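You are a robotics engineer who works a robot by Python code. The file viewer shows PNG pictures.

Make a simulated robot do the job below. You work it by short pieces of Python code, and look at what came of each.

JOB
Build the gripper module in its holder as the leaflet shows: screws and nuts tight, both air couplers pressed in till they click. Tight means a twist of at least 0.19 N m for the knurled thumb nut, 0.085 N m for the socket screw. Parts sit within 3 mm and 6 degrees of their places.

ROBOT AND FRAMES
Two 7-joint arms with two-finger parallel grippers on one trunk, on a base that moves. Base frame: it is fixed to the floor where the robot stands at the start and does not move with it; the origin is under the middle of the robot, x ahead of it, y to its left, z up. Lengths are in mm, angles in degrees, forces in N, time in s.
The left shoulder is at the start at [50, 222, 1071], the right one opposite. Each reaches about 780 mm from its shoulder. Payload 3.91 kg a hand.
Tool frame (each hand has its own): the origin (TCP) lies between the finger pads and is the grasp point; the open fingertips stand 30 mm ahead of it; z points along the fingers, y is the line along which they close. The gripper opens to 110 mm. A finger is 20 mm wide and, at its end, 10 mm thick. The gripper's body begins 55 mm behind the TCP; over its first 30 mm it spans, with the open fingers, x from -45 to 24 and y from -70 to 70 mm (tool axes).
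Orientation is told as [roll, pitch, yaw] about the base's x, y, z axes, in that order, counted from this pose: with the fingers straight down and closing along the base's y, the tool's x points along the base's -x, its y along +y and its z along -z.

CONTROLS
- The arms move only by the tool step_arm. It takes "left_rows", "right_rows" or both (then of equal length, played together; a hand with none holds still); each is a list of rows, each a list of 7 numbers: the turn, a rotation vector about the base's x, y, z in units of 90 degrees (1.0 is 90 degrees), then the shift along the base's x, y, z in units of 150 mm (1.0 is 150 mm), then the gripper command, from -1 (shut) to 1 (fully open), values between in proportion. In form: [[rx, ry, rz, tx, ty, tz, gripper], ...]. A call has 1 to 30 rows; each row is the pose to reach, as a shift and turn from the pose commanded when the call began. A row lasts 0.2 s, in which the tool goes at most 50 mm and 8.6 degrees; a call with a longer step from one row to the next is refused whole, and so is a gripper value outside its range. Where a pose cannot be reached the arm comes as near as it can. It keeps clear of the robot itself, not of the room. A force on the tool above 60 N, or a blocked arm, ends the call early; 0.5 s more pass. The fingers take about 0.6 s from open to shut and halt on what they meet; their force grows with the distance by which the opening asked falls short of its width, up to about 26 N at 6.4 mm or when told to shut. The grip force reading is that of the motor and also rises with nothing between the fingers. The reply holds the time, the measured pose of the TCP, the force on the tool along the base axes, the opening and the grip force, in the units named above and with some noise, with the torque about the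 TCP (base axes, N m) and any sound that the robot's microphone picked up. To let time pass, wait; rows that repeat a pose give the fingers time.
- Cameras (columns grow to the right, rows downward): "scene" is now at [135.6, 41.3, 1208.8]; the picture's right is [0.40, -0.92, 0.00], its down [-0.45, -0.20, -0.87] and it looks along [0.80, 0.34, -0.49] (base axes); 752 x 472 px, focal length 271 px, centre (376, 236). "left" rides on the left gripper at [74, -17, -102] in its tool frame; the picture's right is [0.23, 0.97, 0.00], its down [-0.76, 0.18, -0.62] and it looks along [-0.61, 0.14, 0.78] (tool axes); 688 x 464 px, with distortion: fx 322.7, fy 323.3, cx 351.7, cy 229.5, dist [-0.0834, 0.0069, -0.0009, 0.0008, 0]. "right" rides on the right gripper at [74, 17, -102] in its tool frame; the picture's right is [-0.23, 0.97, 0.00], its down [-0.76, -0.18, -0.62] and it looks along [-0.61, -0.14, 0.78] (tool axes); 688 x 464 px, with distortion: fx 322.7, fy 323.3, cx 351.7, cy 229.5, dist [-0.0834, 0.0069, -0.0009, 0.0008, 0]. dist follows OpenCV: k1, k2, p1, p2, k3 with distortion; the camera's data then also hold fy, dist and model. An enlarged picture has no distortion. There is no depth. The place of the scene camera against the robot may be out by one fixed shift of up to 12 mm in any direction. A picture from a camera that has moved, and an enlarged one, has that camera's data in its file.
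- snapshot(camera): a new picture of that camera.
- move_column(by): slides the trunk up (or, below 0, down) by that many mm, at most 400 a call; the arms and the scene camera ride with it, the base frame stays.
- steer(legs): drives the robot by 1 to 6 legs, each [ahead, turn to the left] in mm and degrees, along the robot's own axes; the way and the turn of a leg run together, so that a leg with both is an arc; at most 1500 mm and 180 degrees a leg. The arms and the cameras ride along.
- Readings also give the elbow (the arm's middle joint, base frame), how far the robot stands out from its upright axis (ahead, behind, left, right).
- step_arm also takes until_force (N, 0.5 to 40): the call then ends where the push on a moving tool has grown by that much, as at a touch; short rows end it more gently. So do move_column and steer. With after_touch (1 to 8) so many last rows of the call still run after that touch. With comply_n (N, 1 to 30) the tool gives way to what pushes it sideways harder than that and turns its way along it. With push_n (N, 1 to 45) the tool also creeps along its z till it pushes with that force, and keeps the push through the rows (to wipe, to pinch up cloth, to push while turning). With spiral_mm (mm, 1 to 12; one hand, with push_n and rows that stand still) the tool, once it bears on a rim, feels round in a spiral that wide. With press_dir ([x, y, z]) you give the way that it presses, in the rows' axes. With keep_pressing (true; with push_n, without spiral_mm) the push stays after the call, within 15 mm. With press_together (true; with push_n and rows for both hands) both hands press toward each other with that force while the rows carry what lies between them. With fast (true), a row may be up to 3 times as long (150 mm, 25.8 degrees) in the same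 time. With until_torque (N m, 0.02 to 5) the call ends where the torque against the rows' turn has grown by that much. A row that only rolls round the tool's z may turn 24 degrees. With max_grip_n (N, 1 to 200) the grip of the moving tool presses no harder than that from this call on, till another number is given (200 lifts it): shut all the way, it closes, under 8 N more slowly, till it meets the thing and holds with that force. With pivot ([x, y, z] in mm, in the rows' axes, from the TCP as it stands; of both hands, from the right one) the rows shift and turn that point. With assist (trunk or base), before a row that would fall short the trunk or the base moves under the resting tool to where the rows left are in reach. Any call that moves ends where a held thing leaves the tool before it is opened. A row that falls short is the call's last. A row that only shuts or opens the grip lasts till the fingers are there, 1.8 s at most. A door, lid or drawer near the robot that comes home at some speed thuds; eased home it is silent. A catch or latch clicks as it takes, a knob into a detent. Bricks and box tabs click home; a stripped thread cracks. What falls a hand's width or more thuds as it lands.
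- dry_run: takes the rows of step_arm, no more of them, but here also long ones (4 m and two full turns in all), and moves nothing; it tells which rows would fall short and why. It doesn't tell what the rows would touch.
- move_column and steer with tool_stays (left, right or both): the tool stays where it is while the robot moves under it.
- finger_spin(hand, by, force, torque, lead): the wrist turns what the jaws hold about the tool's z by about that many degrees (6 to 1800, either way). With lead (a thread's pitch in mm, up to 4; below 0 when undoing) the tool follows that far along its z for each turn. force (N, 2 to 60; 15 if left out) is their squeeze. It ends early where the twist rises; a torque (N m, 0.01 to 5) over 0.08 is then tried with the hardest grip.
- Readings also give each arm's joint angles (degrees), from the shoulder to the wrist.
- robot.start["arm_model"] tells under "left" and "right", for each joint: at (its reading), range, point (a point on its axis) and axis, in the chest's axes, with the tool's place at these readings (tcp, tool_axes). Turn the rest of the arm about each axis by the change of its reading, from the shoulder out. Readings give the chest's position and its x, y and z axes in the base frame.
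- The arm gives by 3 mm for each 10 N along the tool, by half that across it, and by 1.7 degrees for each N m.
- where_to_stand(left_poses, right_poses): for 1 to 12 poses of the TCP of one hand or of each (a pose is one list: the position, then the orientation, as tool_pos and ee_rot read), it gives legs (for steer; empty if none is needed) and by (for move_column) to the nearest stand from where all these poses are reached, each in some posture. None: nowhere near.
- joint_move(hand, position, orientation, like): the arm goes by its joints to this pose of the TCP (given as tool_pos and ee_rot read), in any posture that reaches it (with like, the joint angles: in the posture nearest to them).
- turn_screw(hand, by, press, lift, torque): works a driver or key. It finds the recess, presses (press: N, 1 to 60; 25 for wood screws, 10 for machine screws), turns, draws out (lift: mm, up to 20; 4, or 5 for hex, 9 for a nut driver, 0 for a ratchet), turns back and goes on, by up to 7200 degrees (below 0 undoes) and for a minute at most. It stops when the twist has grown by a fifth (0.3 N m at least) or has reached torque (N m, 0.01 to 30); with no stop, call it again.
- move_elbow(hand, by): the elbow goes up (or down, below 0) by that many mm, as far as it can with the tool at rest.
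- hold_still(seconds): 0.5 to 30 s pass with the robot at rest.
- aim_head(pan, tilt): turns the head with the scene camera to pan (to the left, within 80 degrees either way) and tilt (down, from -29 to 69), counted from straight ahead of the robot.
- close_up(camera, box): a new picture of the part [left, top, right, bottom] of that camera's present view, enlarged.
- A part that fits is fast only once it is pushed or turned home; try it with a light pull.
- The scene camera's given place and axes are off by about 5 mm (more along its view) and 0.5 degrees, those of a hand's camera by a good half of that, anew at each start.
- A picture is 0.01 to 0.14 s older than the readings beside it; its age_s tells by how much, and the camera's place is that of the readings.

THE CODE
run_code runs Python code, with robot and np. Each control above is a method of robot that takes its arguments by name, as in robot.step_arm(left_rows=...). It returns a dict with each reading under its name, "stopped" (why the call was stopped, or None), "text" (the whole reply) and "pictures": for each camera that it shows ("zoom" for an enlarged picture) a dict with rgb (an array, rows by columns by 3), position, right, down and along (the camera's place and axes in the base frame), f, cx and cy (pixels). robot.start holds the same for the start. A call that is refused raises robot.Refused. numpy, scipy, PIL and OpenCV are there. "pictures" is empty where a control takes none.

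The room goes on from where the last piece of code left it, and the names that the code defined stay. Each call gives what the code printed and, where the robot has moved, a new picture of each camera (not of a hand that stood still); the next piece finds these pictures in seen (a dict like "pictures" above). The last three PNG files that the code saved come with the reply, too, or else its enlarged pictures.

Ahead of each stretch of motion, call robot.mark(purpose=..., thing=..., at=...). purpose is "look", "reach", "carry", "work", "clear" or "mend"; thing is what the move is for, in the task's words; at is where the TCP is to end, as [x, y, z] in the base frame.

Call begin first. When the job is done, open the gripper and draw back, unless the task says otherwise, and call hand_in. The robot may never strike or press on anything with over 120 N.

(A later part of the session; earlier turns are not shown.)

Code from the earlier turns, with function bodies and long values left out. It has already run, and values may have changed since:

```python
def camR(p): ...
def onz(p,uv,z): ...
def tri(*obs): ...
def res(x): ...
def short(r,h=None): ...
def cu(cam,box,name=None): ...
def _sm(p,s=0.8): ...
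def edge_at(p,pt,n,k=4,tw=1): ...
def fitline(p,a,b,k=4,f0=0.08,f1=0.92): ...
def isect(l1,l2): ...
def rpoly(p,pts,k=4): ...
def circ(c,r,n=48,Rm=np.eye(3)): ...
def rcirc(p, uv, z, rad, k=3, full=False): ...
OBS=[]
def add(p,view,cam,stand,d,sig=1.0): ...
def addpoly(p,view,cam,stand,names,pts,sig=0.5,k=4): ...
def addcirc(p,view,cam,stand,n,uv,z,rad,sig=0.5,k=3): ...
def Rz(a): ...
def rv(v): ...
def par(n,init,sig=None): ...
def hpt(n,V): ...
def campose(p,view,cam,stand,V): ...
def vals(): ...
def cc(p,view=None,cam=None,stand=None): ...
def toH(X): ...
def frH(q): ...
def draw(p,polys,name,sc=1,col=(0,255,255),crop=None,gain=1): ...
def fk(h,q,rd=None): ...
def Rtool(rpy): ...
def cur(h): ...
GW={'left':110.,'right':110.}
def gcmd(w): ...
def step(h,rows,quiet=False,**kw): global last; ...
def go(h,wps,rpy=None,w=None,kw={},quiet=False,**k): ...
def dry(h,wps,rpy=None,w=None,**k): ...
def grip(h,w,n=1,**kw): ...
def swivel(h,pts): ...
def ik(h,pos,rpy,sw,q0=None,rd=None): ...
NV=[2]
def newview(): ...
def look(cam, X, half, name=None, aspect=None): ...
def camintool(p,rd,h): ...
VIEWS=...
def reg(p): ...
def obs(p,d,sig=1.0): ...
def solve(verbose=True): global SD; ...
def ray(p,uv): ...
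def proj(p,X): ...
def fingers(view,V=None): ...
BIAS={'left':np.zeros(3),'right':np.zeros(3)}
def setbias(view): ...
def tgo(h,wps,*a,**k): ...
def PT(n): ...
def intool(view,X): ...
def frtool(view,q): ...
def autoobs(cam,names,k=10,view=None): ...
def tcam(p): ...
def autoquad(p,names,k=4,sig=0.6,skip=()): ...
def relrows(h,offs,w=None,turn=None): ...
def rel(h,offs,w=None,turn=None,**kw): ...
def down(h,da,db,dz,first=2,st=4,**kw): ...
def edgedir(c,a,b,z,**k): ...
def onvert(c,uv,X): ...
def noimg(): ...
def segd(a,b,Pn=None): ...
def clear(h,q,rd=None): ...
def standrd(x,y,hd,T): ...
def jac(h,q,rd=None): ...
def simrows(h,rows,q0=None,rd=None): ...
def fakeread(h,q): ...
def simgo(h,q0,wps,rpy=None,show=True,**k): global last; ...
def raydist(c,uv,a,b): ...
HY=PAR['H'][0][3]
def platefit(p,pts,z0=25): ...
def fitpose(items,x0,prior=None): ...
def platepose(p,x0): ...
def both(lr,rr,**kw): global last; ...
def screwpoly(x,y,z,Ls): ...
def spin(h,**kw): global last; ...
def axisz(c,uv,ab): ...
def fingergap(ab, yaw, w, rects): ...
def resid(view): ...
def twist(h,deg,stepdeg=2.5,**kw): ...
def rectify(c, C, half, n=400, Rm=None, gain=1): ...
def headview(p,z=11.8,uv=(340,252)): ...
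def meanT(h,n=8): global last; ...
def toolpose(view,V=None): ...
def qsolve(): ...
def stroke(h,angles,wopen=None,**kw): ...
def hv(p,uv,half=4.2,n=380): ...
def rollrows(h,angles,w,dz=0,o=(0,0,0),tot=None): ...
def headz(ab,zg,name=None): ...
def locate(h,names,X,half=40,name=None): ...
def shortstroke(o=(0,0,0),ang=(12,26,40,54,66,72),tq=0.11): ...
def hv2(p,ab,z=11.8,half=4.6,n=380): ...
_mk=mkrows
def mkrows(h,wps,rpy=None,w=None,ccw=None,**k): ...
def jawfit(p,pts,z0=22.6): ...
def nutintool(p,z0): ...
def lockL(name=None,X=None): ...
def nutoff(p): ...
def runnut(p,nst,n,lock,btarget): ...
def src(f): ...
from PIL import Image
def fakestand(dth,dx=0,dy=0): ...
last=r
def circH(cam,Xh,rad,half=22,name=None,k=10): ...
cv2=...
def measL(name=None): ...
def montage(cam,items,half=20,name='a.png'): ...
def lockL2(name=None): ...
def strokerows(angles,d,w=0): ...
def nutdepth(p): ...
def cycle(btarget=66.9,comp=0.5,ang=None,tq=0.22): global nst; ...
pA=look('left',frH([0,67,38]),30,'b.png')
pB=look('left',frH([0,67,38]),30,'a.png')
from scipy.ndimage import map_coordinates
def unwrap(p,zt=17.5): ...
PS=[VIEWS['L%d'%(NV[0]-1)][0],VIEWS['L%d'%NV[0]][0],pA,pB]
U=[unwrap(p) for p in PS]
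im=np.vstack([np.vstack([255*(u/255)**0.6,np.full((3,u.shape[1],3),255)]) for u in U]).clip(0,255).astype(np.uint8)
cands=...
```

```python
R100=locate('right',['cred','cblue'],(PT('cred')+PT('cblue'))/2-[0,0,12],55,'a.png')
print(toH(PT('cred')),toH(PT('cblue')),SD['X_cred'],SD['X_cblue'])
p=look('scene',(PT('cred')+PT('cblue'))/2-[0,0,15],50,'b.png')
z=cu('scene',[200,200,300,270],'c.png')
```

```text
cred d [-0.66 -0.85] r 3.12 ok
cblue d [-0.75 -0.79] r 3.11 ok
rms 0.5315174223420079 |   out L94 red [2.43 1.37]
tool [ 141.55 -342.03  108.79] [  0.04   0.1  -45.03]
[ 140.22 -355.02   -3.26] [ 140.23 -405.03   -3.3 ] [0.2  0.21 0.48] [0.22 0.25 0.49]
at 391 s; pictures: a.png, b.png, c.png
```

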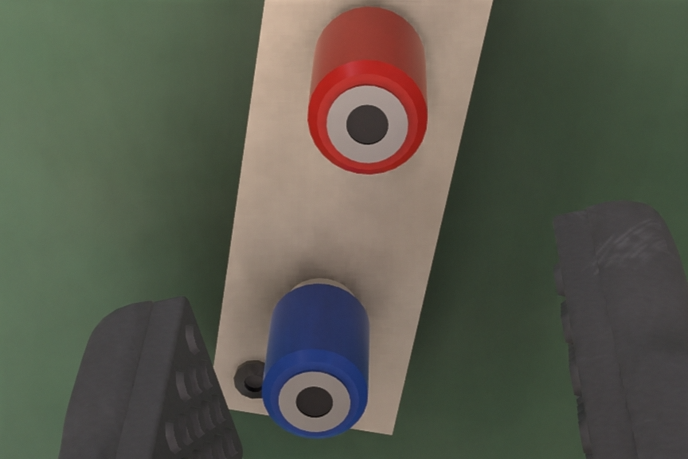

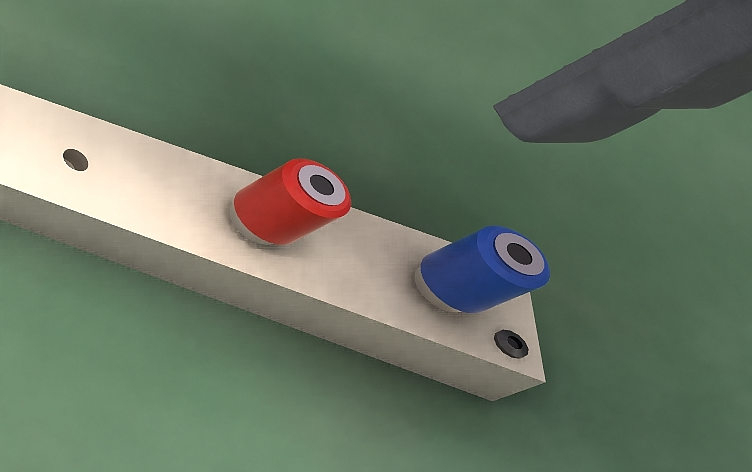

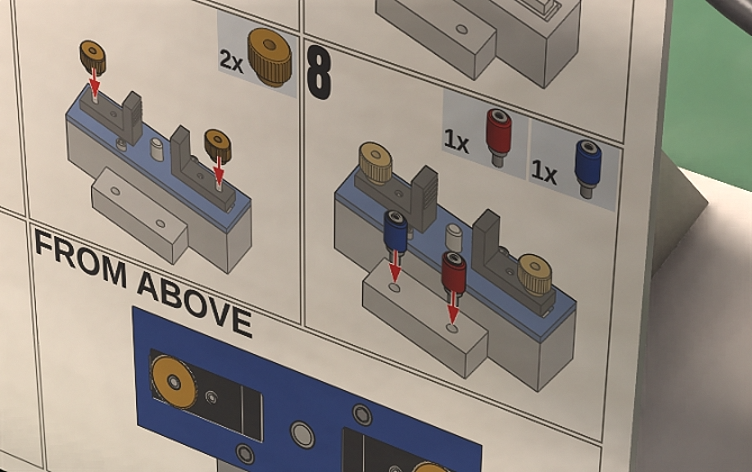

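```python
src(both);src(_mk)
setbias(R100['view'])
t0=toH(np.array(last['left_tool_pos']))
lw=[frH(t0+[0,0,50]),frH([190,55,140])]
qs=simgo('left',None,lw,vmax=36,blend=25)
G=PT('cred')+[0,0,5.5]
print('right');qs=simgo('right',None,[G+[0,0,9]])
print('carry');qs2=simgo('right',qs[-1],[G+[0,0,50],frH([-45,-140,52]),frH([-52,-25,44])],[0,0,HY],vmax=32,ramp=6)
print('blue');qs3=simgo('right',qs2[-1],[frH([-52,25,14])],[0,0,HY],vmax=32,ramp=6)
```

```text
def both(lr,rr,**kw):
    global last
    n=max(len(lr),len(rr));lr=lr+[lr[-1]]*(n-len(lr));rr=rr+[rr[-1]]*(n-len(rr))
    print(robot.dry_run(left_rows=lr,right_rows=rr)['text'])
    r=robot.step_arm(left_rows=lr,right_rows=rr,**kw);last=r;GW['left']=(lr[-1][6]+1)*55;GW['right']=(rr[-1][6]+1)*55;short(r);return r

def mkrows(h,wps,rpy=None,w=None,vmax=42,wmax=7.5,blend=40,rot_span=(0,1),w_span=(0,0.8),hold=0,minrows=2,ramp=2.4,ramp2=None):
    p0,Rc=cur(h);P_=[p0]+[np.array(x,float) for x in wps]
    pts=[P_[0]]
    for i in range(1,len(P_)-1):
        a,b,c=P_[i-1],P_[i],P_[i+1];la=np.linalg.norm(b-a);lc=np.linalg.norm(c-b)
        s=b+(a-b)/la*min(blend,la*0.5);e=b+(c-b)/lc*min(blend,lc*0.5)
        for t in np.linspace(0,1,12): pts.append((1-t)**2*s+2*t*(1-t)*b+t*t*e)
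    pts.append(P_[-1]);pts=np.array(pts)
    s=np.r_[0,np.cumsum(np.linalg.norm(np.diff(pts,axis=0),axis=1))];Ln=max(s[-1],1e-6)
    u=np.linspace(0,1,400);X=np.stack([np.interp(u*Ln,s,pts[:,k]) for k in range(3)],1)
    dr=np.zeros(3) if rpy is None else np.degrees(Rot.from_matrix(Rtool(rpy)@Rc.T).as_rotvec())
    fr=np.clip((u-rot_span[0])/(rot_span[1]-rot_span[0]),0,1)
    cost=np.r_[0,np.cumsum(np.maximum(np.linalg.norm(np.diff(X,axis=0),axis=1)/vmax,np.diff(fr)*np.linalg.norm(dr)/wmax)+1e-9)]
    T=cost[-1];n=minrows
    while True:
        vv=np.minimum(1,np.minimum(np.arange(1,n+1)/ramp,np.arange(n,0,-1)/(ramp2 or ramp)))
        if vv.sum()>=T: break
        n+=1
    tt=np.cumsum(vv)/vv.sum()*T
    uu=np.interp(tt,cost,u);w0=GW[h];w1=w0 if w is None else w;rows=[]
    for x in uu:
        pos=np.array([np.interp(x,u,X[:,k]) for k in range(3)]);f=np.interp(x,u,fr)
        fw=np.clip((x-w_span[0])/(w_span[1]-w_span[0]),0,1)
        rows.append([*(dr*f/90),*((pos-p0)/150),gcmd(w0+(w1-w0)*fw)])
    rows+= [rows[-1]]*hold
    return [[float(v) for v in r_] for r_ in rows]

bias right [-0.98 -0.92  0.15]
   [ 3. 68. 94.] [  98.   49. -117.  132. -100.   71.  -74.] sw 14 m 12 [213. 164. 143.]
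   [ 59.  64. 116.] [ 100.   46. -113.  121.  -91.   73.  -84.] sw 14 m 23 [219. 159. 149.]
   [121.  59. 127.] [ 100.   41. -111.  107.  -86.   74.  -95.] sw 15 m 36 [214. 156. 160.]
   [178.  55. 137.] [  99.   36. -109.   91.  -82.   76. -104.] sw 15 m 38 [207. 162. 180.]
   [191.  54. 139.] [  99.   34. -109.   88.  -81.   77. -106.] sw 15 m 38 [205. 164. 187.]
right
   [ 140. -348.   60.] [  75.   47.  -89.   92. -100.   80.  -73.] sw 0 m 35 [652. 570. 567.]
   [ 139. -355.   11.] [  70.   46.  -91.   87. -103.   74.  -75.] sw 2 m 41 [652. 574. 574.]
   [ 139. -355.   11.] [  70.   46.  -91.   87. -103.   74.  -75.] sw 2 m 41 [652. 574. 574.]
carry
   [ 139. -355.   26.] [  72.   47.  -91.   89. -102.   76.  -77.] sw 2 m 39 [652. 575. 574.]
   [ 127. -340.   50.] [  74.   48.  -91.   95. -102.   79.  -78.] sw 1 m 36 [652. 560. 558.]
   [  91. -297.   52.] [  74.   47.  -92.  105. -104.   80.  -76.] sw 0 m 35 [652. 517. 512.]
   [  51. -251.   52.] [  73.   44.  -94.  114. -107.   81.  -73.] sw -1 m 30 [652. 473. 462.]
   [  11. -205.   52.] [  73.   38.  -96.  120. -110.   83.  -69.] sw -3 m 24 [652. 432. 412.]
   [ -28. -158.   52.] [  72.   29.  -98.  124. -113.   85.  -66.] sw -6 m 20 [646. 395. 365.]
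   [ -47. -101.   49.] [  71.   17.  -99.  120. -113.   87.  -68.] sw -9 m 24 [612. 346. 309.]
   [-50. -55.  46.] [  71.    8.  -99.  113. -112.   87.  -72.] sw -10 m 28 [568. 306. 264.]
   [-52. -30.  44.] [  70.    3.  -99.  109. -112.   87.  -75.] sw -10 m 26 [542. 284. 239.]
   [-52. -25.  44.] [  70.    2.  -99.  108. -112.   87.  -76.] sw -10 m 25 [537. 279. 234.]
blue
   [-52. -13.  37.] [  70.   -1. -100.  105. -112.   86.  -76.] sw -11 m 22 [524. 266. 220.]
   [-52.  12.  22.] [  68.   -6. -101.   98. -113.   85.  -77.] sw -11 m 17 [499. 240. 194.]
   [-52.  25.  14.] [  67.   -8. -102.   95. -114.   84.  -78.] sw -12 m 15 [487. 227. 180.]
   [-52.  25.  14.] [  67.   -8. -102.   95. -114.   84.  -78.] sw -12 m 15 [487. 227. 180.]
at 391 s; pictures: none, as the robot has not moved
```

```python
robot.mark(purpose='clear',thing='knurled thumb nut',at=[float(v) for v in lw[-1]])
GW['left']=36
lr=[[0,0,0,0,0,0,gcmd(36)]]+mkrows('left',lw,vmax=36,blend=25)
print(robot.dry_run(left_rows=lr)['text'])
r=step('left',lr);print(clear('left',last['left_joint angles']))
robot.mark(purpose='reach',thing='red air coupler',at=[float(v) for v in G])
r=tgo('right',[G+[0,0,9]],[0,0,-45],33,vmax=32,ramp=3)
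R101=locate('right',['cred','cblue'],PT('cred')-[0,0,12],40,'a.png');print(intool(R101,PT('cred')))
```

```text
every row is in reach
t=393.4 stopped=None
 left pos [657.8, 515.8, 1014.4] rot [0.0, 0.2, 38.7] F [0.0, -0.7, -0.1] T [0.0, 0.05, 0.01] w 35.9 gf 0.1
   q [99.3, 34.0, -109.0, 88.0, -81.4, 76.7, -106.1] elbow [417.7, 663.4, 1269.6]
  >> ["left joints allow a turn about the tool's z of: [60.0, -290.0]"]
[206. 166. 187.]
t=395.0 stopped=None
 right pos [755.9, 117.6, 885.3] rot [-0.1, 0.1, -45.0] F [0.7, 0.6, -0.2] T [0.03, -0.01, -0.04] w 32.4 gf 0.1
   q [70.0, 45.7, -90.7, 86.9, -103.4, 74.4, -75.4] elbow [599.6, -112.5, 1154.9]
  >> ["right joints allow a turn about the tool's z of: [250.0, -90.0]"]
cred d [-1.07 -1.36] r 3.12 ok
cblue d [-1.15 -1.24] r 3.11 ok
rms 0.5296724546192857
tool [ 140.14 -354.5    11.4 ] [ -0.11   0.11 -45.02]
[-0.54 -0.1  14.66]
at 395 s; pictures: scene, right, left, a.png
```

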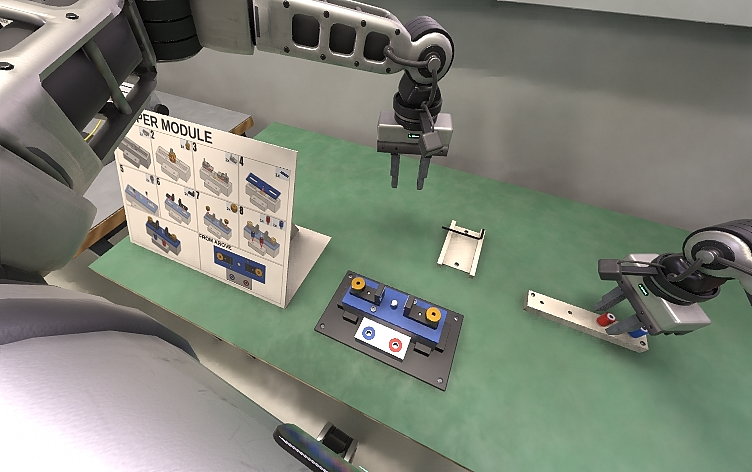

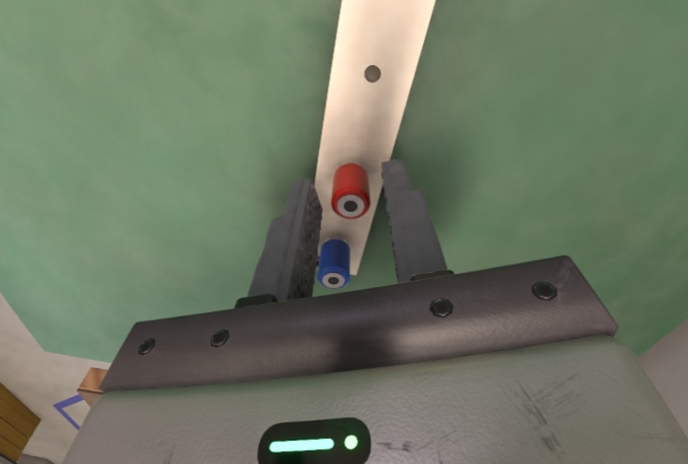

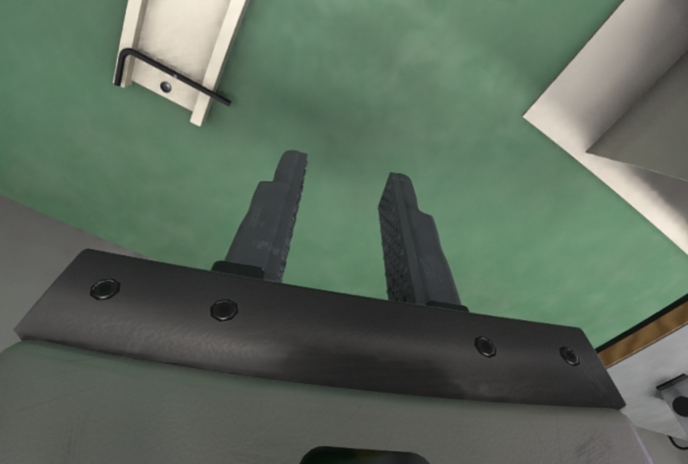

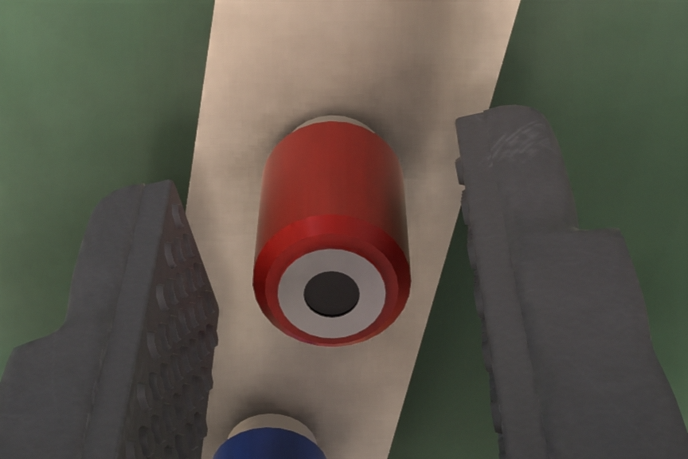

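```python
o=toH(PT('cred')+[0,0,5.5])-toH(toolpose(R101)[0]);print(o)
r=step('right',relrows('right',[o*[1,1,0.55],o])+relrows('right',[o],w=0))
R102=locate('right',['cblue'],PT('cred')-[0,0,12],32,'a.png')
def cplintool(p,z0):
    T=tcam(p);q,rr,C=rcirc(T,proj(T,[0,0,z0])[0],z0,3.12,12,full=True);q,rr,C=rcirc(T,q,z0,3.12,3,full=True);q2,R_,C2=rcirc(T,q,z0,6.0,4,full=True);print('coupler top in tool',C,round(rr,3),C2,round(R_,3));return C,R_
cplintool(R102,intool(R102,PT('cred'))[2])
```

```text
[ 0.09 -0.52 -9.16]
t=396.2 stopped=None
 right pos [755.7, 115.6, 875.2] rot [0.0, 0.1, -44.9] F [0.4, 0.5, 0.2] T [0.03, -0.01, -0.05] w 16.6 gf 26.4
   q [69.0, 45.3, -91.0, 85.9, -103.9, 73.3, -75.7] elbow [598.2, -109.7, 1153.4]
  >> ["right joints allow a turn about the tool's z of: [250.0, -90.0]"]
cblue d [-0.86  0.44] r 3.03 ok
rms 0.5293514654290344
tool [ 140.23 -356.82    2.74] [ -0.01   0.04 -44.89]
coupler top in tool [-0.74 -0.29  6.05] 3.15 [-0.75 -0.3   6.05] 6.106
at 396 s; pictures: scene, right, a.png
```

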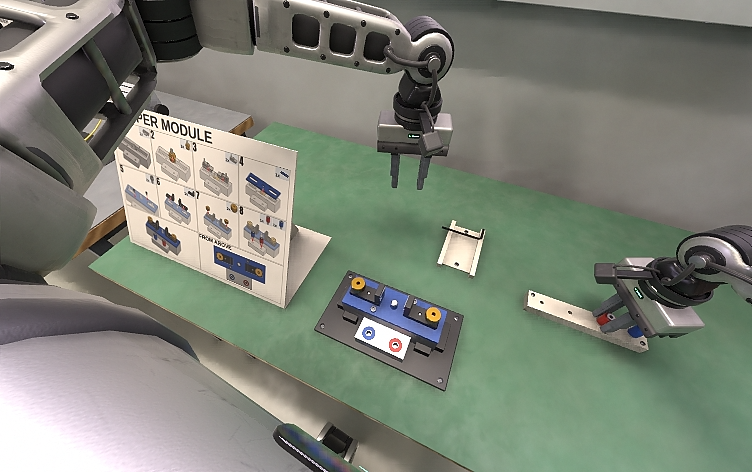

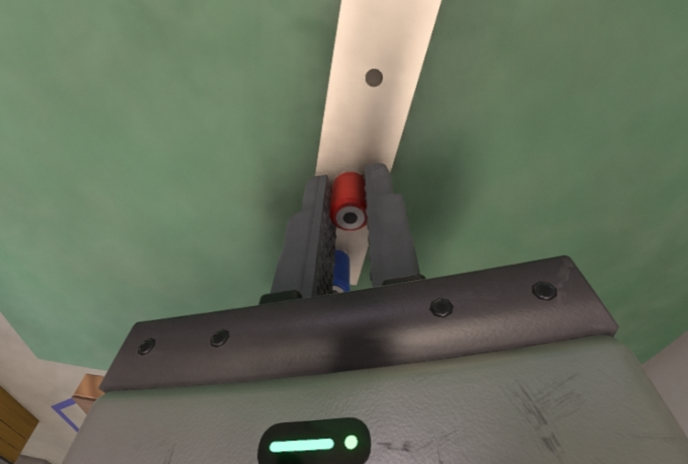

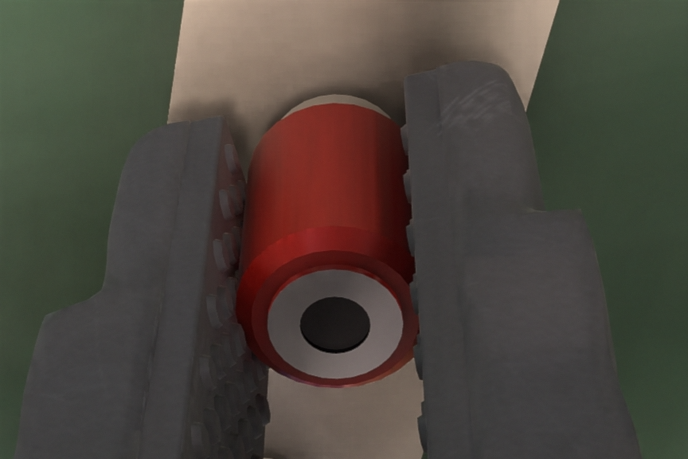

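```python
OBS[:]=[o for o in OBS if o[1]!=R102['view']];qsolve();setbias(R101['view'])
p0=cur('right')[0]
wps=[p0+[0,0,56],frH([-45,-140,58])-BIAS['right'],frH([-52,-25,50])-BIAS['right']]
k=dict(vmax=32,ramp=6,blend=26,rot_span=(0.12,0.95))
rows=mkrows('right',wps,[0,0,HY],**k);print(len(rows),np.round(np.array(rows)[:6,2:6]*[90,150,150,150],1));d=robot.dry_run(right_rows=rows)['text'];print(d)
if len(rows)<=30 and d.startswith('every'):
    robot.mark(purpose='carry',thing='red air coupler',at=[float(v) for v in frH([-52,-25,14])])
    r=step('right',rows)
    R103=locate('right',['blue'],PT('red')+[0,0,15],45,'a.png');cplintool(R103,5.5)
    s=look('scene',frH([-52,-25,10]),50,'b.png')
```

```text
rms 0.5295684650642372
bias right [-0.58 -0.85 -0.34]
19 [[  0.    0.    0.    5.3]
 [  0.    0.    0.   15.9]
 [  0.   -0.1   0.   31.7]
 [  0.   -6.9   3.8  50.7]
 [  4.6 -29.   16.   56.1]
 [ 10.3 -56.7  31.3  56.2]]
every row is in reach
t=400.4 stopped=None
 right pos [460.1, 360.2, 924.9] rot [-0.2, 0.1, 20.6] F [0.1, 0.2, -0.4] T [-0.04, 0.02, 0.02] w 16.6 gf 26.0
   q [71.6, 1.1, -98.9, 107.7, -110.3, 87.2, -75.5] elbow [608.9, 113.8, 1140.3]
  >> ["right joints allow a turn about the tool's z of: [260.0, -100.0]"]
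blue d [ 0.11 -1.5 ] r 11.94 ok
rms 0.5292260376807972
tool [-51.64 -23.29  51.12] [-0.13  0.06 20.61]
coupler top in tool [-0.1  -0.13  5.5 ] 2.928 [-0.29 -0.18  5.5 ] 6.043
at 400 s; pictures: scene, right, a.png, b.png
```

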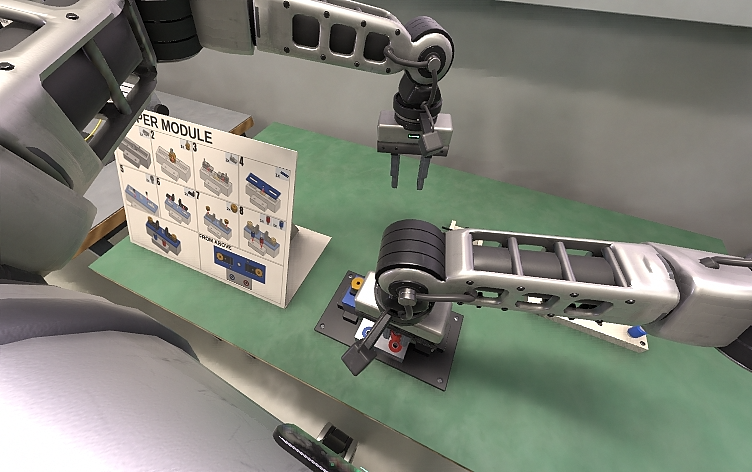

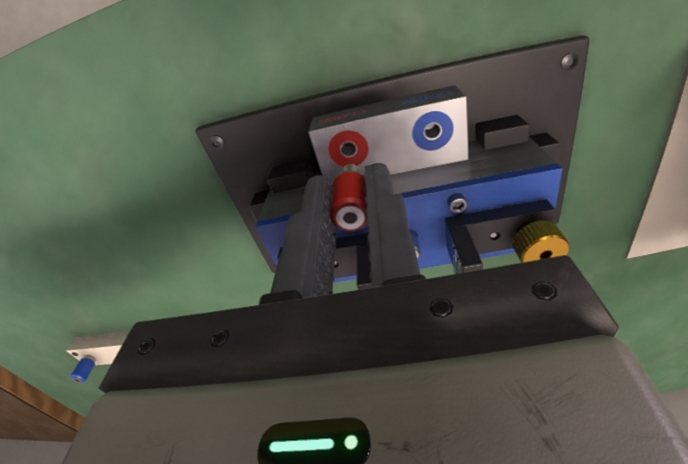

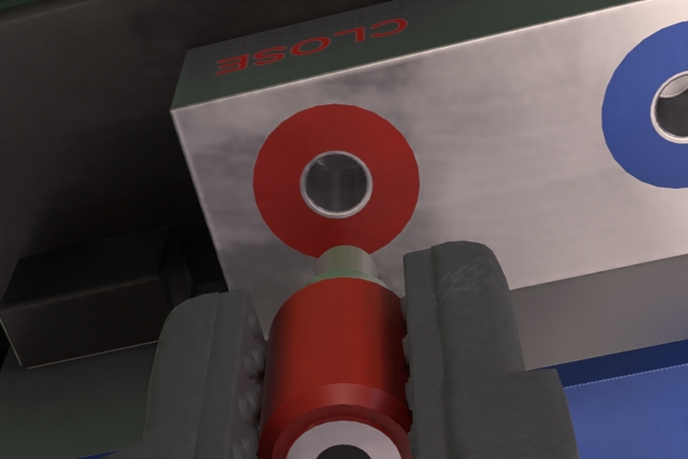

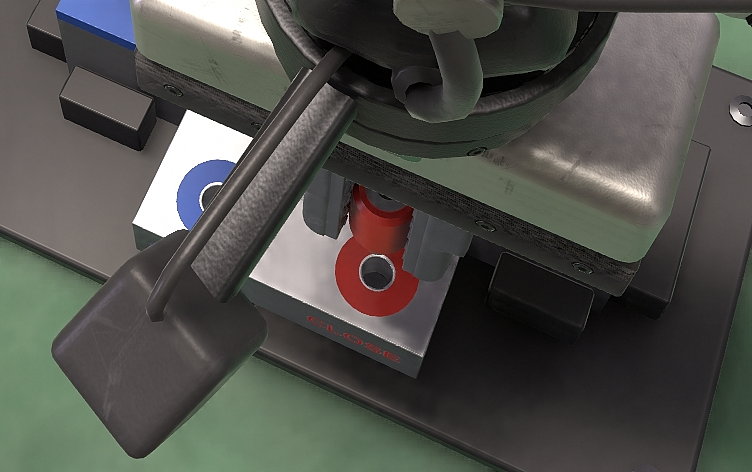

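```python
autoobs('right',['red','hd1'],k=10);qsolve();print(toH(toolpose(R103)[0]),intool(R103,PT('red')))
for P_ in (R100,R101):
    c=cc(P_);X=PT('cred');print('ring radius',rcirc(c,proj(c,X)[0],X[2],6.0,4,full=True)[1:])
p=look('right',frtool(R103,[0,0,30]),30);T=tcam(p);C,R_=cplintool(p,5.5)
c=cc(R103);X=PT('red');print('port inner',[ (toH(x[2]),x[1]) for x in [rcirc(c,proj(c,X)[0],X[2],rad,2,full=True) for rad in (4.3,5.2)]])
def overlay(p,circles,name,sc=2):
    T=tcam(p);im=cv2.resize(np.ascontiguousarray((255*(p['rgb']/255.)**0.75).astype(np.uint8)),None,fx=sc,fy=sc,interpolation=cv2.INTER_CUBIC)
    for X,rad in circles:
        for q in proj(T,circ(np.array(X,float),rad)): cv2.circle(im,(int(round((q[0]+.5)*sc-.5)),int(round((q[1]+.5)*sc-.5))),1,(0,255,255),-1)
    Image.fromarray(im).save(name)
x,y=-0.29,-0.18
overlay(p,[([x,y,5.5],6),([x,y,8.5],9),([x,y,30],9),([x,y,36],7.5),([x,y,50],4)],'a.png')
```

```text
red d [-0.15  0.04] r 11.91 ok
hd1 d [-0.02  0.02] r 3.27 ok
rms 0.5292197154439336
[-51.63 -23.32  51.23] [ 0.31 -1.51 73.21]
ring radius (np.float64(6.04387515341679), array([755.61, 116.3 , 870.3 ]))
ring radius (np.float64(6.0508101837584665), array([755.62, 116.3 , 870.3 ]))
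coupler top in tool [-0.28 -0.19  5.5 ] 3.136 [-0.28 -0.19  5.5 ] 6.063
port inner [(array([-52.28, -24.86, -21.97]), np.float64(4.461028246966619)), (array([-52.08, -24.94, -21.97]), np.float64(5.189583253168757))]
at 400 s; pictures: a.png
```

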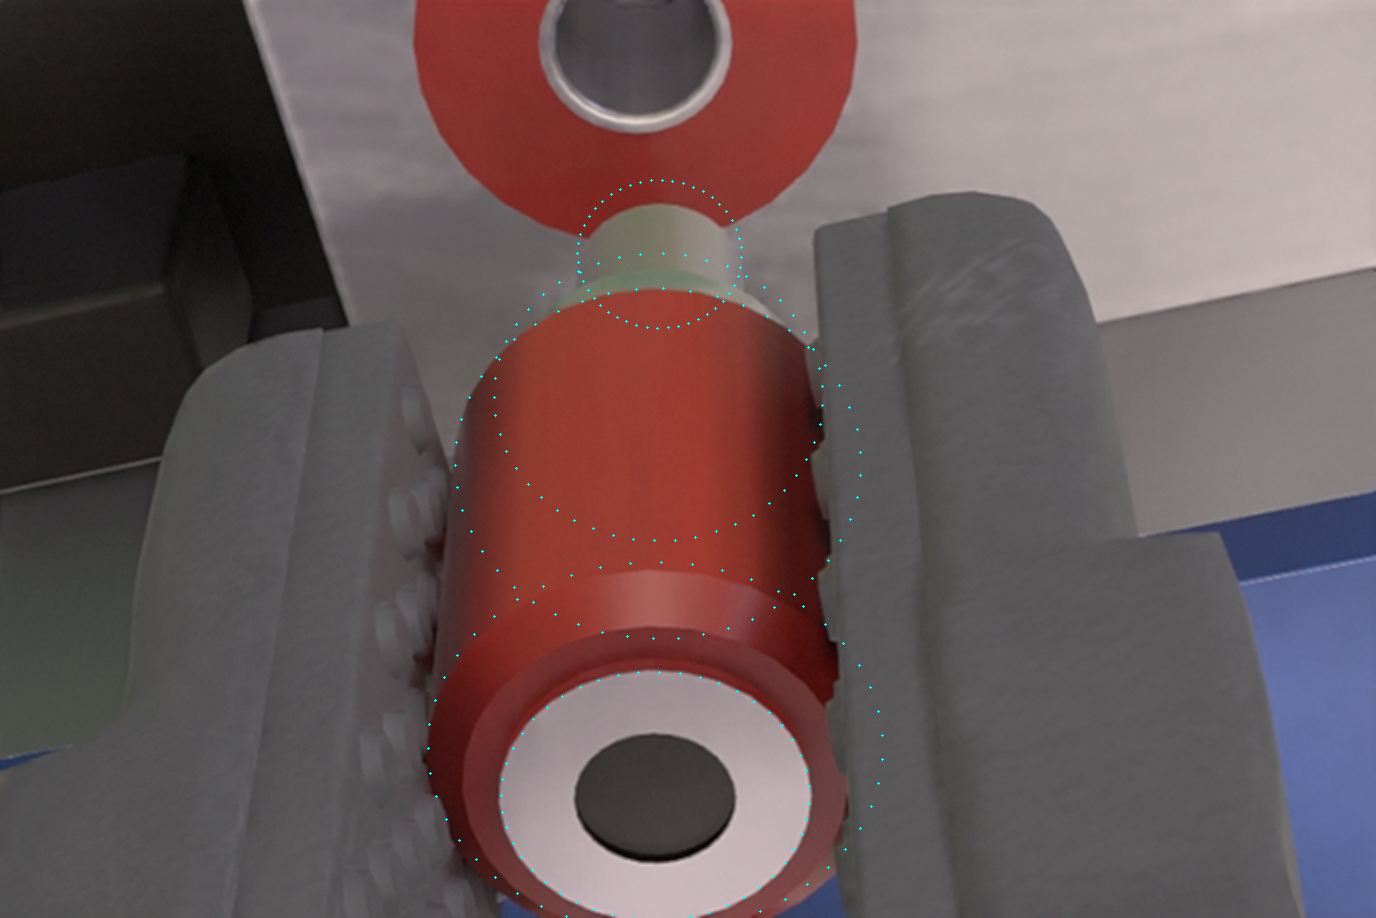

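```python
def edgez(p,x,y,rad,z0,k=8):
    # height at which the near generator of a cylinder shows an edge
    T=tcam(p);d=T['position'][:2]-[x,y];d/=np.linalg.norm(d);zs=np.arange(z0-3.5,z0+3.5,0.05);out=[]
    for a in (-12,-6,0,6,12):
        e=(Rz(a)@[*d,0])[:2];X=np.c_[np.full_like(zs,x+rad*e[0]),np.full_like(zs,y+rad*e[1]),zs];uv=proj(T,X)
        v=np.stack([map_coordinates(p['rgb'][...,c].astype(float),[uv[:,1],uv[:,0]],order=1) for c in range(3)],-1)
        from scipy.ndimage import gaussian_filter1d
        g=np.linalg.norm(gaussian_filter1d(v,4,axis=0,order=1),axis=1);out.append(zs[g.argmax()])
    return np.round(out,2)
for P_,z0 in ((R101,14.66),(R102,5.5),(p,5.5)):
    C,R_=cplintool(P_,z0);print(edgez(P_,C[0],C[1],9,z0+24)-z0)
print('stem',edgez(p,x,y,4,47.5))
```

```text
coupler top in tool [-0.55 -0.09 14.66] 3.118 [-0.56 -0.1  14.66] 6.054
[24.25 24.2  24.3  24.25 24.35]
coupler top in tool [-0.33 -0.19  5.5 ] 3.135 [-0.34 -0.2   5.5 ] 6.077
[24.45 24.45 24.5  24.45 26.2 ]
coupler top in tool [-0.28 -0.19  5.5 ] 3.136 [-0.28 -0.19  5.5 ] 6.063
[24.45 24.45 24.45 24.4  24.5 ]
stem [47.6  47.6  47.6  47.55 47.6 ]
at 400 s; pictures: none, as the robot has not moved
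```

```python
TIP=np.array([-0.15,-0.19,47.6])
o=toH(PT('red')+[0,0,6.5])-toH(frtool(R103,TIP));print(o)
r=rel('right',[o*[f**0.7,f**0.7,f] for f in (0.18,0.52,0.84,1.0)])
R104=locate('right',['blue','hd1'],PT('red')+[0,0,8],30,'a.png')
print('tip',toH(frtool(R104,TIP)),'port in tool',intool(R104,PT('red')));c=cc(R104);X=PT('red');x_=rcirc(c,proj(c,X)[0],X[2],12,4,full=True);print(toH(x_[2]),x_[1])
```

```text
[ -0.48  -1.39 -19.1 ]
t=401.7 stopped=None
 right pos [458.9, 357.6, 904.7] rot [-0.2, 0.1, 20.6] F [0.2, 0.0, 0.0] T [0.01, -0.01, -0.02] w 16.6 gf 25.9
   q [69.9, 1.3, -101.2, 106.3, -112.5, 85.2, -76.1] elbow [606.5, 111.9, 1130.5]
  >> ["right joints allow a turn about the tool's z of: [270.0, -100.0]"]
blue d [ 1.8  -3.12] r 11.97 ok
hd1 d [ 0.48 -1.52] r 3.07 ok
rms 0.8287946122099622 |   out L94 red [2.41 1.28] |   out R103 blue [16.66 -4.37] |   out R103 hd1 [-4.06  3.09]
tool [-52.74 -26.32  32.84] [-0.09  0.12 20.54]
tip [-52.69 -26.58 -14.76] port in tool [-0.84  1.39 54.81]
[-52.01 -25.01 -21.98] 12
at 402 s; pictures: scene, right, a.png
```

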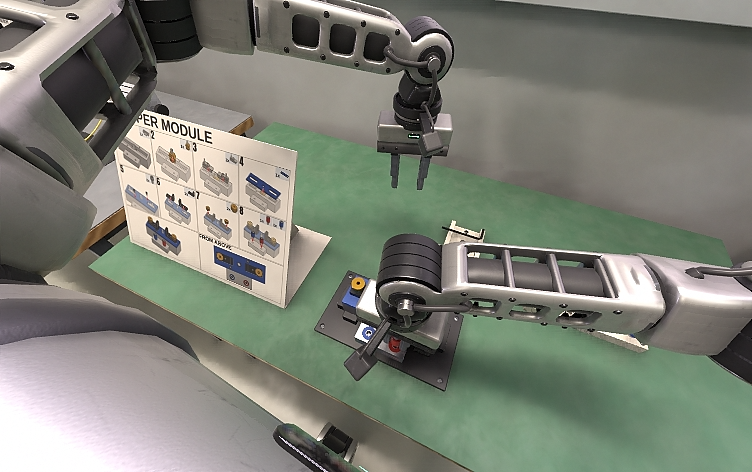

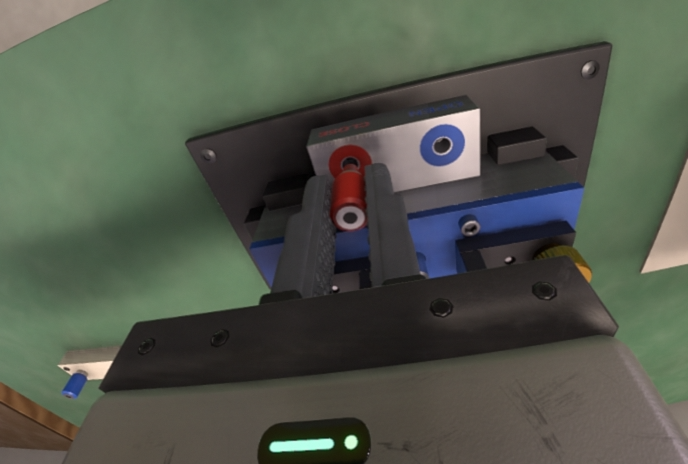

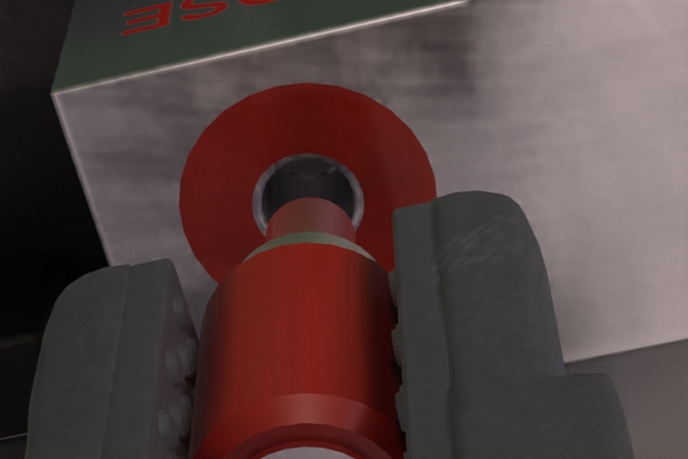

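```python
OBS[:]=[o for o in OBS if o[1]!=R104['view']];qsolve();print(toH(toolpose(R104)[0]),R104.get('age_s'))
ps=montage('right',[(PT('blue'),12),(PT('red'),12),(PT('sc_fl'),2.2),(PT('sc_fr'),2.2)],half=24)
```

```text
rms 0.5293782624106332
[-52.12 -25.6   31.54] 0.088
[315.13 247.55]
[322.34 244.17]
[306.45 253.82]
[335.52 245.75]
at 402 s; pictures: a.png
```

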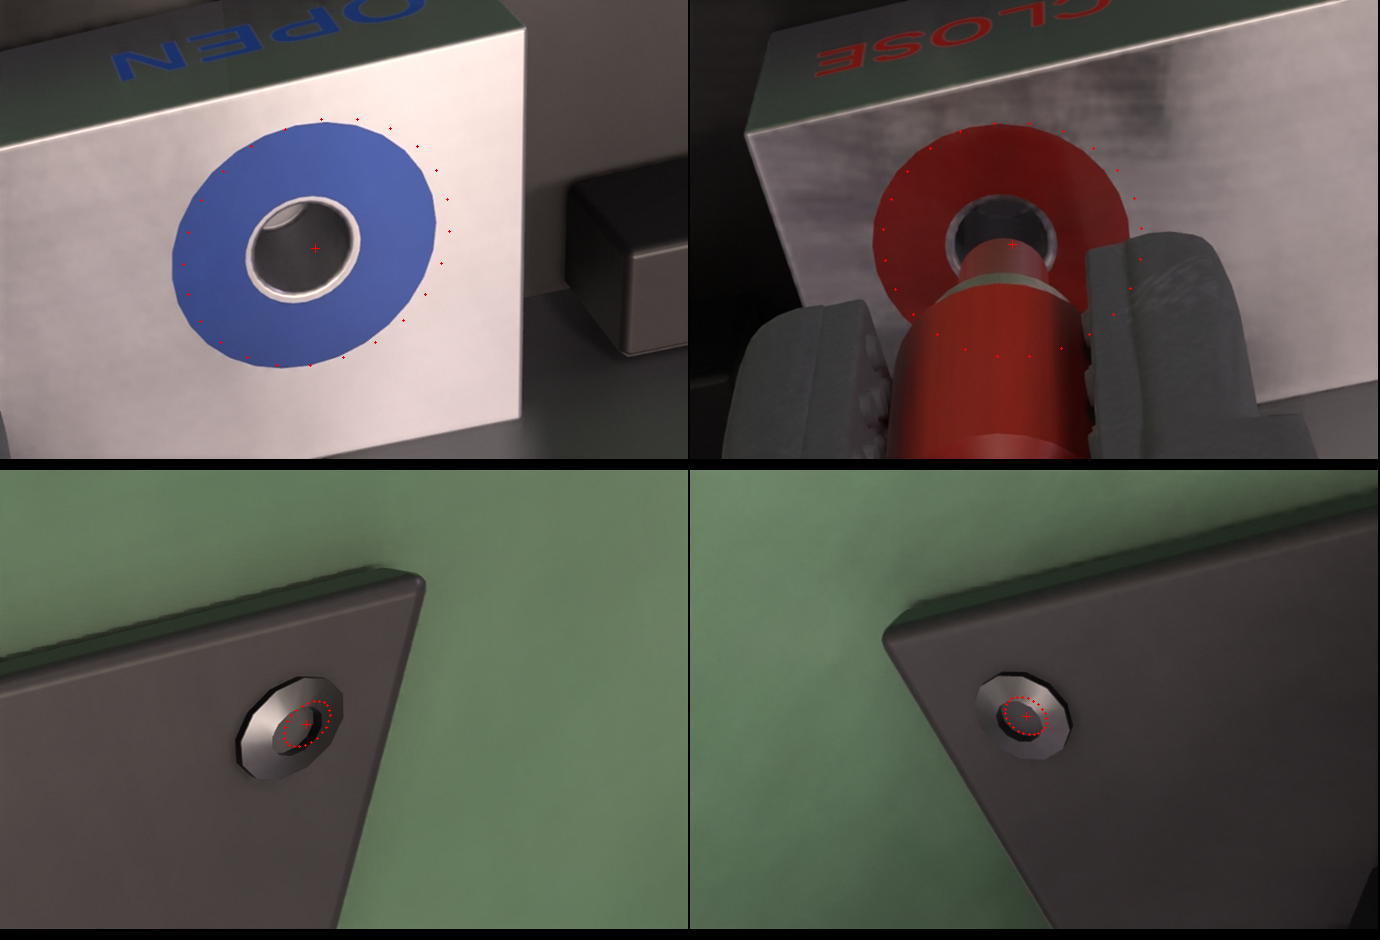

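```python
c=cc(ps[0]);X=PT('blue');q,rr,C=rcirc(c,(303,249),X[2],12,4,full=True);print(q,rr)
c=cc(ps[1]);X=PT('red');q2,rr,C=rcirc(c,(311,245),X[2],5.19,2,full=True);print(q2,rr)
obs(ps[0],{'blue':q},0.8);obs(ps[1],{'red':q2},1.0);obs(ps[2],{'sc_fl':(297,260)},1.5);obs(ps[3],{'sc_fr':(330,250.5)},1.5);qsolve()
print('tool',toH(toolpose(R104)[0]),'tip',toH(frtool(R104,TIP)),'port in tool',intool(R104,PT('red')))
```

```text
[302.31 250.21] 11.916960229882491
[310.68 245.42] 5.1851774258356675
rms 0.531157979997581 |   out L94 red [2.41 1.27]
tool [-52.16 -24.49  31.69] tip [-52.11 -24.8  -15.91] port in tool [-0.25 -0.39 53.67]
at 402 s; pictures: none, as the robot has not moved
```

```python
robot.mark(purpose='work',thing='red air coupler',at=[float(v) for v in frH([-52,-25,14])])
zr0=last['right_tool_pos'][2]-toH(toolpose(R104)[0])[2]
r=down('right',0.1,-0.2,19,first=2.5,st=2.5,until_force=6)
print('TCP H z',r['right_tool_pos'][2]-zr0)
newview();p=look('right',PT('red')+[0,0,14],32,'a.png');cplintool(p,5.5)
```

```text
t=403.5 stopped=None
 right pos [460.0, 357.4, 888.7] rot [-0.1, 0.1, 20.5] F [-0.2, 0.1, 5.5] T [-0.06, 0.03, 0.02] w 16.6 gf 26.2
   q [68.4, 1.2, -102.9, 104.6, -114.3, 83.4, -76.8] elbow [604.2, 111.9, 1120.7]
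  >> ["right joints allow a turn about the tool's z of: [280.0, -100.0]", 'heard: snap']
TCP H z 15.690800761555238
coupler top in tool [-0.34 -0.19  5.5 ] 3.135 [-0.35 -0.19  5.5 ] 6.076
at 404 s; pictures: scene, right, a.png
```

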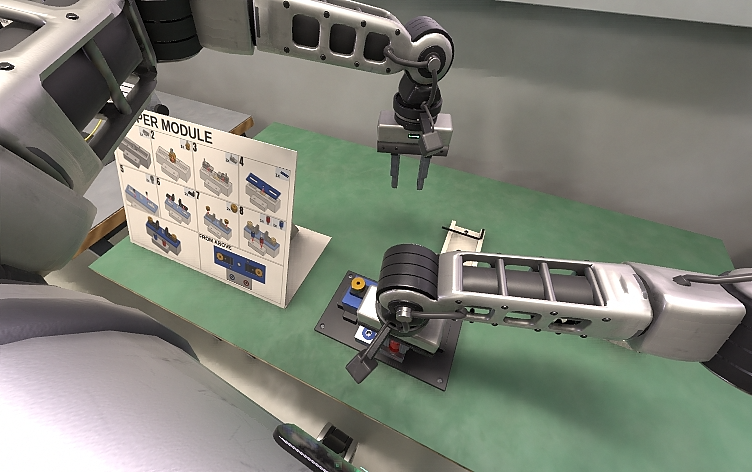

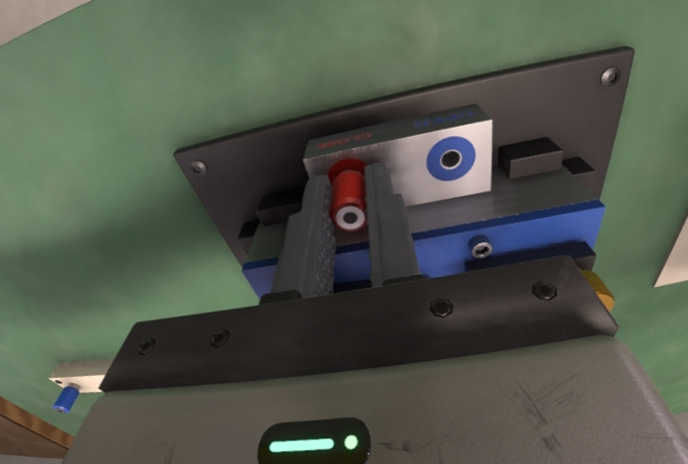

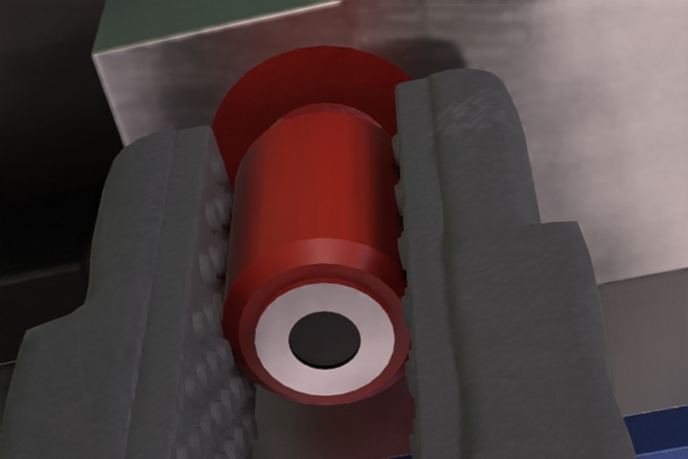

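```python
r=rel('right',[[0,0,-1.5],[0,0,-3],[0,0,-3]])
print('TCP H z',r['right_tool_pos'][2]-zr0,r.get('right_mean force'))
R105=locate('right',['blue'],PT('red')+[0,0,14],32,'a.png');C,R_=cplintool(R105,5.5);print('top',toH(frtool(R105,C)))
```

```text
t=404.2 stopped=None
 right pos [459.5, 355.9, 888.0] rot [0.1, 0.0, 20.5] F [-0.5, -0.6, 10.3] T [-0.05, 0.03, -0.01] w 16.6 gf 26.6
   q [68.4, 1.3, -103.0, 104.5, -114.4, 83.1, -76.9] elbow [602.1, 111.7, 1119.7]
  >> ["right joints allow a turn about the tool's z of: [280.0, -100.0]"]
TCP H z 14.990800761555192 None
blue d [ 0.1  -1.17] r 11.99 ok
rms 0.531304104334298 |   out L94 red [2.44 1.27]
tool [-52.57 -25.2   14.49] [ 0.12  0.03 20.54]
coupler top in tool [-0.3  -0.19  5.5 ] 3.132 [-0.31 -0.19  5.5 ] 6.07
top [-52.27 -25.37   8.99]
at 404 s; pictures: scene, a.png
```

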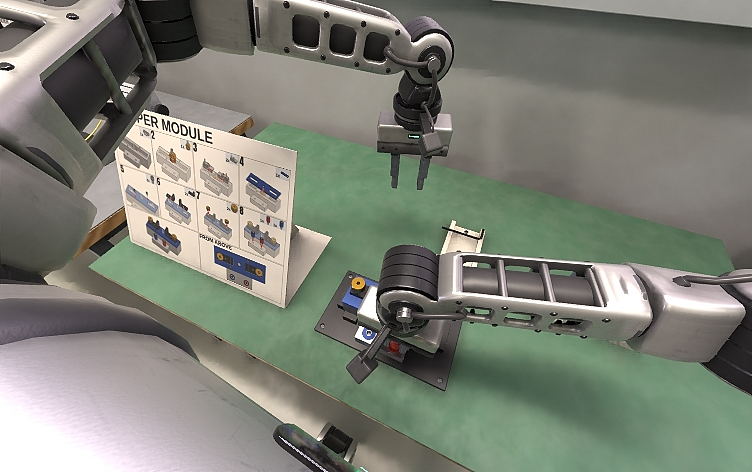

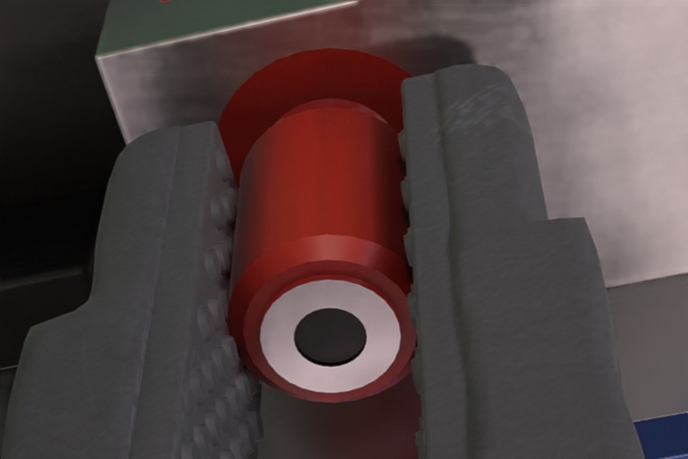

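```python
r=rel('right',[[0,0,-2.5],[0,0,-2.5]])
print('TCP H z',r['right_tool_pos'][2]-zr0)
R106=locate('right',['blue'],PT('red')+[0,0,14],32,'b.png');C,R_=cplintool(R106,5.5);print('top',toH(frtool(R106,C)))
up=r['right_force'][2]*0.3+1.6;print('up',up)
r=rel('right',[[0,0,up*0.45],[0,0,up*0.8],[0,0,up],[0,0,up]])
print('TCP H z',r['right_tool_pos'][2]-zr0)
R107=locate('right',['blue'],PT('red')+[0,0,14],32,'a.png');C,R_=cplintool(R107,5.5);print('top',toH(frtool(R107,C)))
```

```text
t=405.0 stopped=None
 right pos [459.5, 355.9, 888.0] rot [0.0, -0.1, 20.5] F [-1.1, -1.7, 15.1] T [-0.09, 0.0, 0.02] w 16.6 gf 26.1
   q [68.4, 1.3, -103.0, 104.5, -114.4, 83.2, -76.9] elbow [602.1, 111.7, 1120.0]
  >> ["right joints allow a turn about the tool's z of: [280.0, -100.0]"]
TCP H z 14.990800761555192
blue d [ 0.13 -1.07] r 11.99 ok
rms 0.5314749726325633 |   out L94 red [2.46 1.26]
tool [-52.61 -25.15  14.46] [ 0.07 -0.02 20.55]
coupler top in tool [-0.31 -0.18  5.5 ] 3.132 [-0.32 -0.18  5.5 ] 6.071
top [-52.3  -25.33   8.96]
up 6.129999999999999
t=405.9 stopped=None
 right pos [459.5, 355.9, 888.0] rot [0.0, 0.0, 20.5] F [-1.3, 1.4, -1.2] T [0.07, 0.06, -0.03] w 16.6 gf 26.3
   q [68.4, 1.4, -103.0, 104.7, -114.3, 83.1, -76.8] elbow [603.4, 113.2, 1121.3]
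  >> ["right joints allow a turn about the tool's z of: [280.0, -100.0]"]
TCP H z 14.990800761555192
blue d [ 0.01 -0.89] r 11.98 ok
rms 0.5315471962106535 |   out L94 red [2.49 1.26]
tool [-52.54 -25.19  14.47] [ 0.07  0.06 20.53]
coupler top in tool [-0.3  -0.17  5.5 ] 3.133 [-0.31 -0.17  5.5 ] 6.07
top [-52.25 -25.35   8.97]
at 406 s; pictures: scene, b.png, a.png
```

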